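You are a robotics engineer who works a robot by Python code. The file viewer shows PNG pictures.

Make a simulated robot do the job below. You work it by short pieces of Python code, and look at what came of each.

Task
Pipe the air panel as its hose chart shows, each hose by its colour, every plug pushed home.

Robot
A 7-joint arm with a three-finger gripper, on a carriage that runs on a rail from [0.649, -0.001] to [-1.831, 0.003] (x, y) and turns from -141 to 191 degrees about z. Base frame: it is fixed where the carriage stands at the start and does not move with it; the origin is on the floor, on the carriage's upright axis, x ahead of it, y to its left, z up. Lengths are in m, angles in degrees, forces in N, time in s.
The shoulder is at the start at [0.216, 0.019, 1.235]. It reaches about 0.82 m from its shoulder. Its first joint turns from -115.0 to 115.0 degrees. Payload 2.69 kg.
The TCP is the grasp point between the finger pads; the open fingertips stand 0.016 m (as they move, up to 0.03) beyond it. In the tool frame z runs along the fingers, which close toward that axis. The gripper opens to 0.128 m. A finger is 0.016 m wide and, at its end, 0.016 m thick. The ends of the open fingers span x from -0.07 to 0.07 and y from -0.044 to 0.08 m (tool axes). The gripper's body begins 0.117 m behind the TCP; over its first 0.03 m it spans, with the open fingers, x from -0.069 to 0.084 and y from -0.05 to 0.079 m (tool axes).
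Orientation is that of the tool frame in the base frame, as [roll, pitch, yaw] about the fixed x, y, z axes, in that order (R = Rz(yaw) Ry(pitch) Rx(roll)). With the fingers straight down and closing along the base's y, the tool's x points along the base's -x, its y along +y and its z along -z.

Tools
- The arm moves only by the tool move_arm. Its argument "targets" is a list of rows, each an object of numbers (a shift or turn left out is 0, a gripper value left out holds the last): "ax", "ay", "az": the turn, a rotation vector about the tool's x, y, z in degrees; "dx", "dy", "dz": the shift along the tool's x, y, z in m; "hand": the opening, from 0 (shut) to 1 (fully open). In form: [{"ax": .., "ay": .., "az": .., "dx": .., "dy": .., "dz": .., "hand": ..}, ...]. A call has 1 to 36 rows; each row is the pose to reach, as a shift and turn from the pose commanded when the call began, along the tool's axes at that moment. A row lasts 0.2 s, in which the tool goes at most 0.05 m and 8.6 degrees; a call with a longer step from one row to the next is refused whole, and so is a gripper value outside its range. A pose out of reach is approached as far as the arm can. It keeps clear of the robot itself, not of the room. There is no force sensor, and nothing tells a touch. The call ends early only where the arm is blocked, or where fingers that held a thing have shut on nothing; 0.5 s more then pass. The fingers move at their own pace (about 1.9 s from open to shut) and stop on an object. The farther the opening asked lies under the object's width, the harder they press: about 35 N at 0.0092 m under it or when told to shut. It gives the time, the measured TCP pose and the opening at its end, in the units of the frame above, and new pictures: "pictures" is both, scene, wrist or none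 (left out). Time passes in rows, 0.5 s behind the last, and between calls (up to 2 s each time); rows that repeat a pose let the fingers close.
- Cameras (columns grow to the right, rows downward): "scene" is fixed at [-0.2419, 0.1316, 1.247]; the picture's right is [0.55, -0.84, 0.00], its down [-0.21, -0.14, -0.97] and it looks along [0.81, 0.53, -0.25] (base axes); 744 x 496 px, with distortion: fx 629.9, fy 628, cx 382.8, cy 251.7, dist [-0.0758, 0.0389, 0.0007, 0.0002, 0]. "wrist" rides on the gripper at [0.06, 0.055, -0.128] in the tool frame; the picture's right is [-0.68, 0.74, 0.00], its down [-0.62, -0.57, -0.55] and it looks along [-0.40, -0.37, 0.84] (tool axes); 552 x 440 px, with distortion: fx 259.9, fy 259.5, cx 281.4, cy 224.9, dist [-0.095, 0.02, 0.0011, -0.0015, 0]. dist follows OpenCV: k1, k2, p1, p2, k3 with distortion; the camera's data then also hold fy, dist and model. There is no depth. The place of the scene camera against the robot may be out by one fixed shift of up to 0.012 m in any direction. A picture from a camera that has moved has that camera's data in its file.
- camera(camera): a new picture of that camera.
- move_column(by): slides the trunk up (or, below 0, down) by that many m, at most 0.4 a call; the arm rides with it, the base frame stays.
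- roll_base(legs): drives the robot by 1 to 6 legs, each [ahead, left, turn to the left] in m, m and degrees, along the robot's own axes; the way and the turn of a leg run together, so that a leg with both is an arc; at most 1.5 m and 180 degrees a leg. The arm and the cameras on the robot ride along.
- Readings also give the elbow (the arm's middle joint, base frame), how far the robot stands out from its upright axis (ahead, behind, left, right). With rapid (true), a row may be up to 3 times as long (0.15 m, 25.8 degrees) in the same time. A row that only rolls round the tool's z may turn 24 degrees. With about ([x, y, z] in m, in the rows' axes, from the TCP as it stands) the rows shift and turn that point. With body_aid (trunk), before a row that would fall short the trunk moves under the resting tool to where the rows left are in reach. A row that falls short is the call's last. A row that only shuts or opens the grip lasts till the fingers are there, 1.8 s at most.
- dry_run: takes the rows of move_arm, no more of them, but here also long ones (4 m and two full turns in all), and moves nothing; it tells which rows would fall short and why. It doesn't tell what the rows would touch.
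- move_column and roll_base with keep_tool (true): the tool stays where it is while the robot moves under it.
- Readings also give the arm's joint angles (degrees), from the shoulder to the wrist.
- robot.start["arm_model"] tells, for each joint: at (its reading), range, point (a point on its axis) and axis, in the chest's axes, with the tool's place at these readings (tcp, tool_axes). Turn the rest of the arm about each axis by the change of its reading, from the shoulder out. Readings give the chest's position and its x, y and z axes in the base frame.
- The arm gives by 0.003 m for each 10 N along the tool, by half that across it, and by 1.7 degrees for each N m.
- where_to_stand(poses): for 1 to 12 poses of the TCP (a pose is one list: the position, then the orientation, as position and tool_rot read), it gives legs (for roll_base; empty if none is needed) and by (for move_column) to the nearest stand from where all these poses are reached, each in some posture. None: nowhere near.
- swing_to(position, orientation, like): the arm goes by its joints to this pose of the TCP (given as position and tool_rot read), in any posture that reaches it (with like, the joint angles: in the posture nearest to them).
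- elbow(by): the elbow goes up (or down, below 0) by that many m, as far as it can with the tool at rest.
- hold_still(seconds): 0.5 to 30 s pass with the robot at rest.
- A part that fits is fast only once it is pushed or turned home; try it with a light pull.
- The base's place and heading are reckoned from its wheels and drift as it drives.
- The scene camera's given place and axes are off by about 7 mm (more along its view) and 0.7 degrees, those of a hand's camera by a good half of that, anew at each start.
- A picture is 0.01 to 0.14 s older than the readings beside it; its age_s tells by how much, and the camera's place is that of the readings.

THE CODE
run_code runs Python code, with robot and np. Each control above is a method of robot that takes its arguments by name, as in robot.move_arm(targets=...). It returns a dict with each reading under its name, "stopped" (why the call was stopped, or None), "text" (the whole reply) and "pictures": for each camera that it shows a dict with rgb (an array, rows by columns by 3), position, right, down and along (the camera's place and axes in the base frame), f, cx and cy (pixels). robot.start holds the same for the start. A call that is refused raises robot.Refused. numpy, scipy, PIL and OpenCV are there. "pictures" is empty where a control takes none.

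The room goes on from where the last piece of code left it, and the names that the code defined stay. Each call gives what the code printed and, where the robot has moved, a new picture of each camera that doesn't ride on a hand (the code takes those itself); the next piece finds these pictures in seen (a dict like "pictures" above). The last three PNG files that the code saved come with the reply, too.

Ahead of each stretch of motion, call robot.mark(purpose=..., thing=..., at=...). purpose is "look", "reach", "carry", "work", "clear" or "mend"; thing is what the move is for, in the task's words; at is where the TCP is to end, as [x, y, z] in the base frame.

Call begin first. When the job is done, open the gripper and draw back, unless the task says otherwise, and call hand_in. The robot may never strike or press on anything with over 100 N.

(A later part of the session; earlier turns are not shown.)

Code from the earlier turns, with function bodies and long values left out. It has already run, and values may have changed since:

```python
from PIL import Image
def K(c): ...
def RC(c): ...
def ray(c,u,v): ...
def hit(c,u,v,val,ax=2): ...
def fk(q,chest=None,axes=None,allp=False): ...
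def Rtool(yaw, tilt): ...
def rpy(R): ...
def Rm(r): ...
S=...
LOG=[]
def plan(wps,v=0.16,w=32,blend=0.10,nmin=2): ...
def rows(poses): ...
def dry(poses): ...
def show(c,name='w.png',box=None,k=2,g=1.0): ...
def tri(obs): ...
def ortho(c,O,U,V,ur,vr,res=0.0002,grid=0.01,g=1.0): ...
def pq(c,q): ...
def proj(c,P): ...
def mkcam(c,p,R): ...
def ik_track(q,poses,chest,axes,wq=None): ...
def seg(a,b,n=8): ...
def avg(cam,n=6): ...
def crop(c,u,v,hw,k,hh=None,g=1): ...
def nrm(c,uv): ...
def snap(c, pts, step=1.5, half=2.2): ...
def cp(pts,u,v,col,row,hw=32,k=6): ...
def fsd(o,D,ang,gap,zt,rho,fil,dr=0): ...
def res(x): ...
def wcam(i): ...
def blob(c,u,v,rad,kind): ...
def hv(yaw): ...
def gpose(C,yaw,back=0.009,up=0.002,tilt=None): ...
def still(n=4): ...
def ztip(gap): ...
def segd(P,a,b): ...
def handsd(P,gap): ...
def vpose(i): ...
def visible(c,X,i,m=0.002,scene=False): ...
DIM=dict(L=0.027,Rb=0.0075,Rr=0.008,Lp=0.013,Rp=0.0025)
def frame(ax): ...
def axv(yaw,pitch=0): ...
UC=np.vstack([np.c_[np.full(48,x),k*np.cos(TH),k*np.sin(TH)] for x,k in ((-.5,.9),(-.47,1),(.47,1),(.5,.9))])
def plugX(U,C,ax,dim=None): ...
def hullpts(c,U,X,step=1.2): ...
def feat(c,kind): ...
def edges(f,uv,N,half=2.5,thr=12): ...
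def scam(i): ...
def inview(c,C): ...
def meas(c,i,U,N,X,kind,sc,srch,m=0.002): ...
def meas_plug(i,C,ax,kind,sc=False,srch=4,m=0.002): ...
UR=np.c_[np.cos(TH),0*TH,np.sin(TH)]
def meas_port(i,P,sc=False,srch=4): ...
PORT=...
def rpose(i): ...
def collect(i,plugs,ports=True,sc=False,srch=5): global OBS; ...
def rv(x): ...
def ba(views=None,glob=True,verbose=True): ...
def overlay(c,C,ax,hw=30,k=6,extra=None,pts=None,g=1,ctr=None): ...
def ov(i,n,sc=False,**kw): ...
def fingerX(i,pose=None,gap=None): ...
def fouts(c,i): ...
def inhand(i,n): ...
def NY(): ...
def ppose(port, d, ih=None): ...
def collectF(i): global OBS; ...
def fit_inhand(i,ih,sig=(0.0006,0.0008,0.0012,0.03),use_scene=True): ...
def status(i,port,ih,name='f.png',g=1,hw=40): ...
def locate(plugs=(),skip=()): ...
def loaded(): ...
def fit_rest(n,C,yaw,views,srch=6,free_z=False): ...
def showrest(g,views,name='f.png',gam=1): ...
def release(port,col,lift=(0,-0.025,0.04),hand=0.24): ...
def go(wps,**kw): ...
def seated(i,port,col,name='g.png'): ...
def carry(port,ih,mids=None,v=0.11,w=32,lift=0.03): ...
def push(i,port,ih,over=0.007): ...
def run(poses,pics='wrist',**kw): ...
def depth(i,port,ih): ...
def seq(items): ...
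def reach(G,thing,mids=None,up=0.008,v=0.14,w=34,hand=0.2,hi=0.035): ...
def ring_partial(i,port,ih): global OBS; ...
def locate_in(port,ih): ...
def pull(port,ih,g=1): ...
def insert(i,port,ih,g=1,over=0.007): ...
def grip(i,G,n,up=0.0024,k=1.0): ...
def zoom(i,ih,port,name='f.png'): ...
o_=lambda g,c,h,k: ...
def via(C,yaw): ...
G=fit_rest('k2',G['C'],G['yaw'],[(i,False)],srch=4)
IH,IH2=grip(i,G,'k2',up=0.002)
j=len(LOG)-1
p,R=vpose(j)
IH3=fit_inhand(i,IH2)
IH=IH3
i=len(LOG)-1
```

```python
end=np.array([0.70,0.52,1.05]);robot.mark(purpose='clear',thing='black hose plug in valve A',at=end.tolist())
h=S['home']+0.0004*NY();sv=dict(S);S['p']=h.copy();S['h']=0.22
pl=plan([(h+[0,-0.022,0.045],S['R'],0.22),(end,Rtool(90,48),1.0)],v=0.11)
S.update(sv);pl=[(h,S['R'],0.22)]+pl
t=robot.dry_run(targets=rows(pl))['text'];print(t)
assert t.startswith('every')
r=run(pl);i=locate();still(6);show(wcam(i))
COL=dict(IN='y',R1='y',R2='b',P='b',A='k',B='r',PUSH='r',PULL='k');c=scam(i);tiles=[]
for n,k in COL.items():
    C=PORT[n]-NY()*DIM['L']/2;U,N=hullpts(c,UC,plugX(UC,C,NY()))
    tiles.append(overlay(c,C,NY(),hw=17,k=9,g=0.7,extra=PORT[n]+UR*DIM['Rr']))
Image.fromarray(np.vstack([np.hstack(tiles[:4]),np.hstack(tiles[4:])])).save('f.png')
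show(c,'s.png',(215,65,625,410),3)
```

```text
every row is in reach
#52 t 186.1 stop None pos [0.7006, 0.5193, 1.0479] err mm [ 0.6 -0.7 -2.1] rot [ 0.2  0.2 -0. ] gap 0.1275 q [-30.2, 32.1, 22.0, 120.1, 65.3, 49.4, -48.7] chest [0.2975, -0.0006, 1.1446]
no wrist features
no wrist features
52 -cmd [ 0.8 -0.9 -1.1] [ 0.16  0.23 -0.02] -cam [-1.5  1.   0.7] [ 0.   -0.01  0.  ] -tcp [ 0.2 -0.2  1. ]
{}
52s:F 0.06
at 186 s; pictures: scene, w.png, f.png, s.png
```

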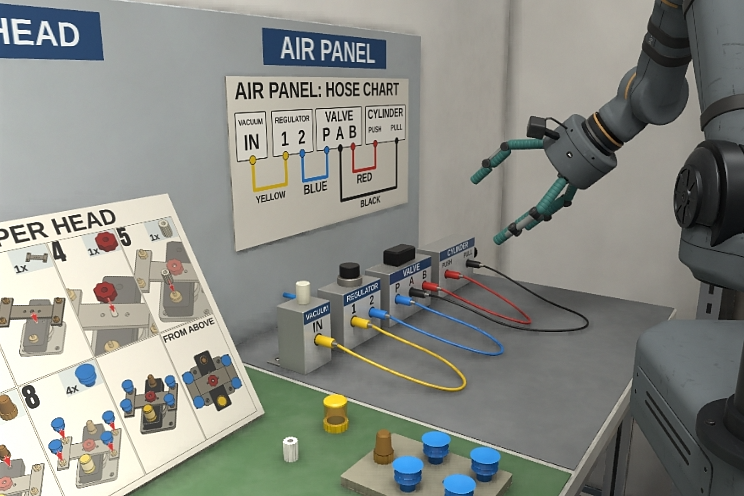

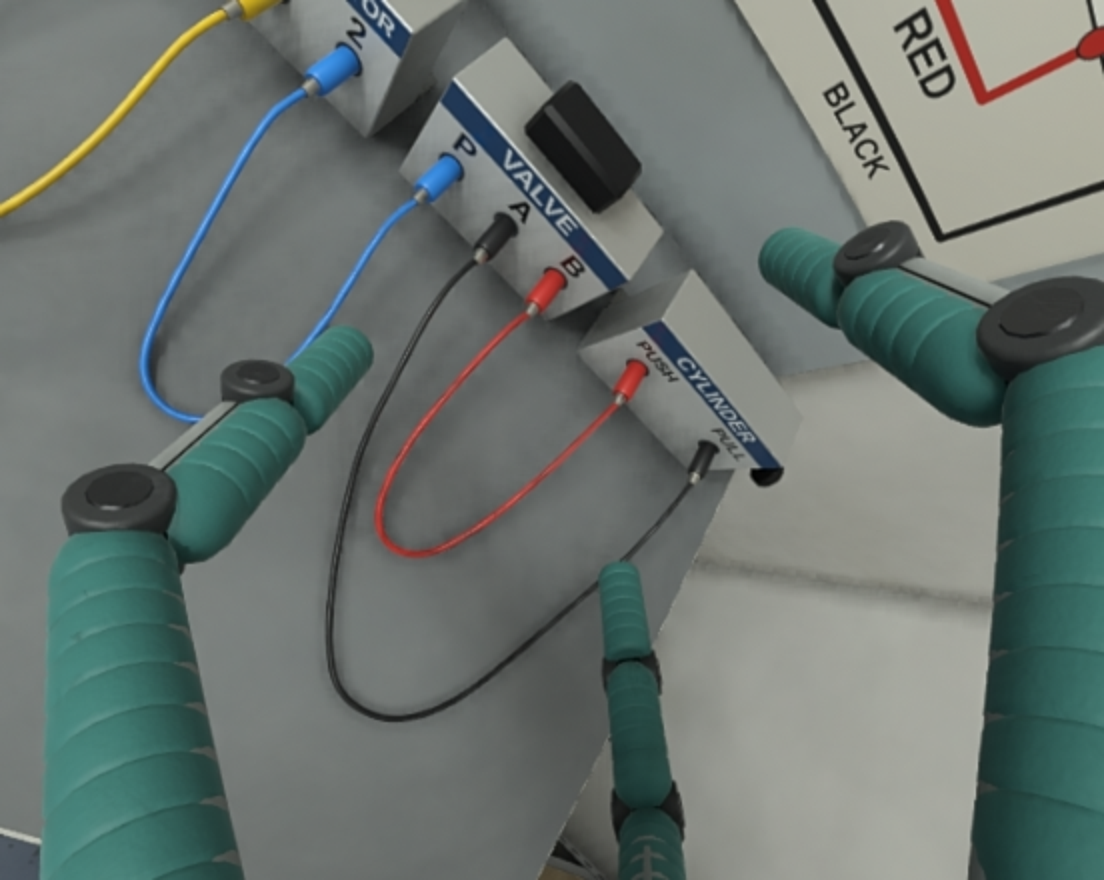

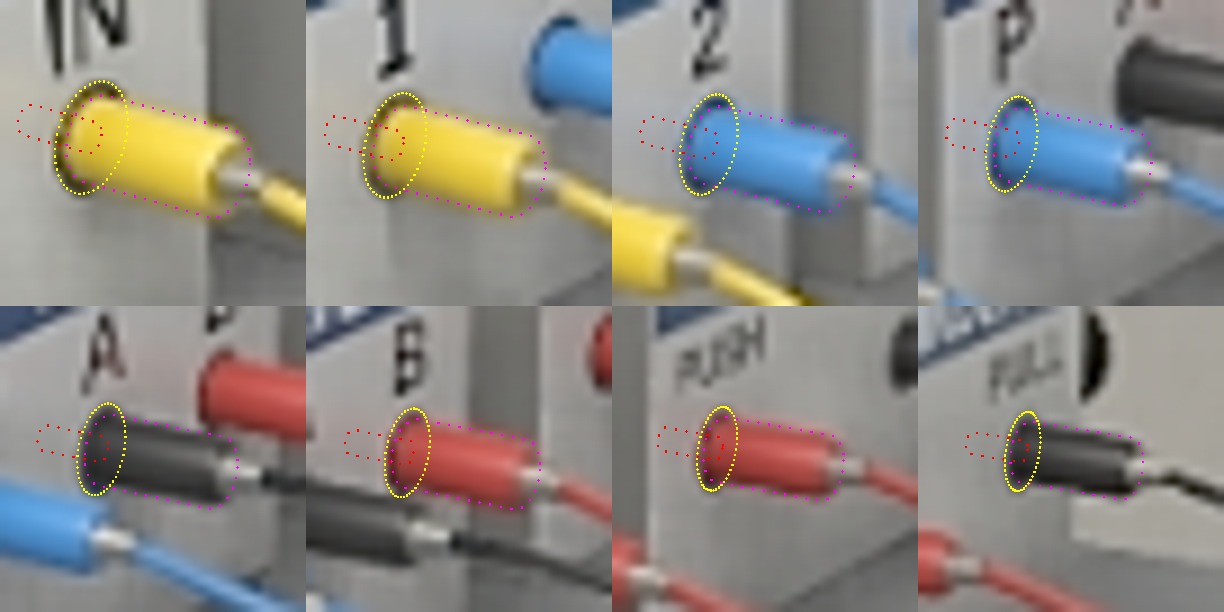

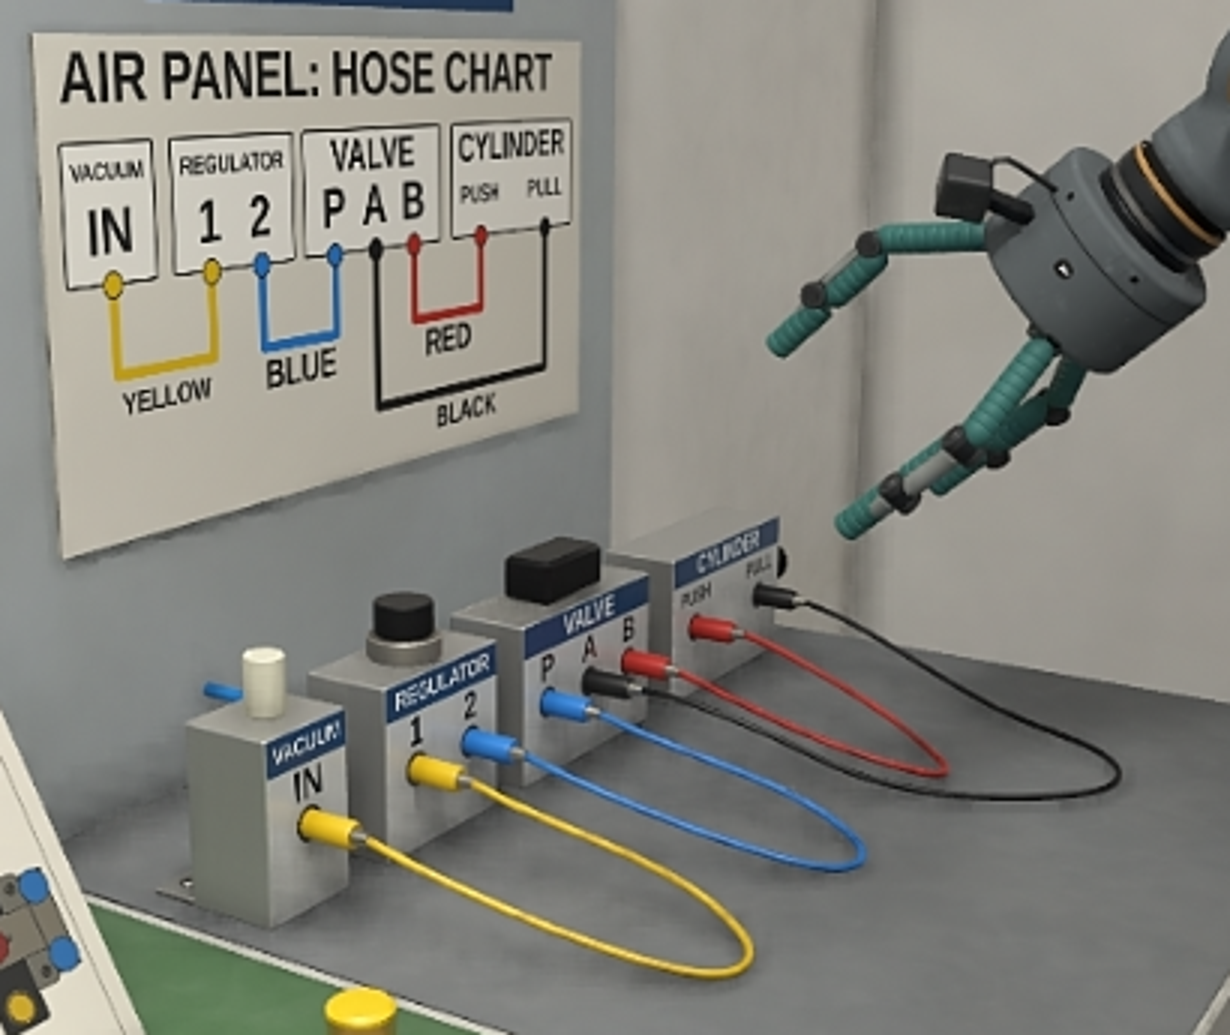

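Request:
hand_in()

```text
Handed in.
```

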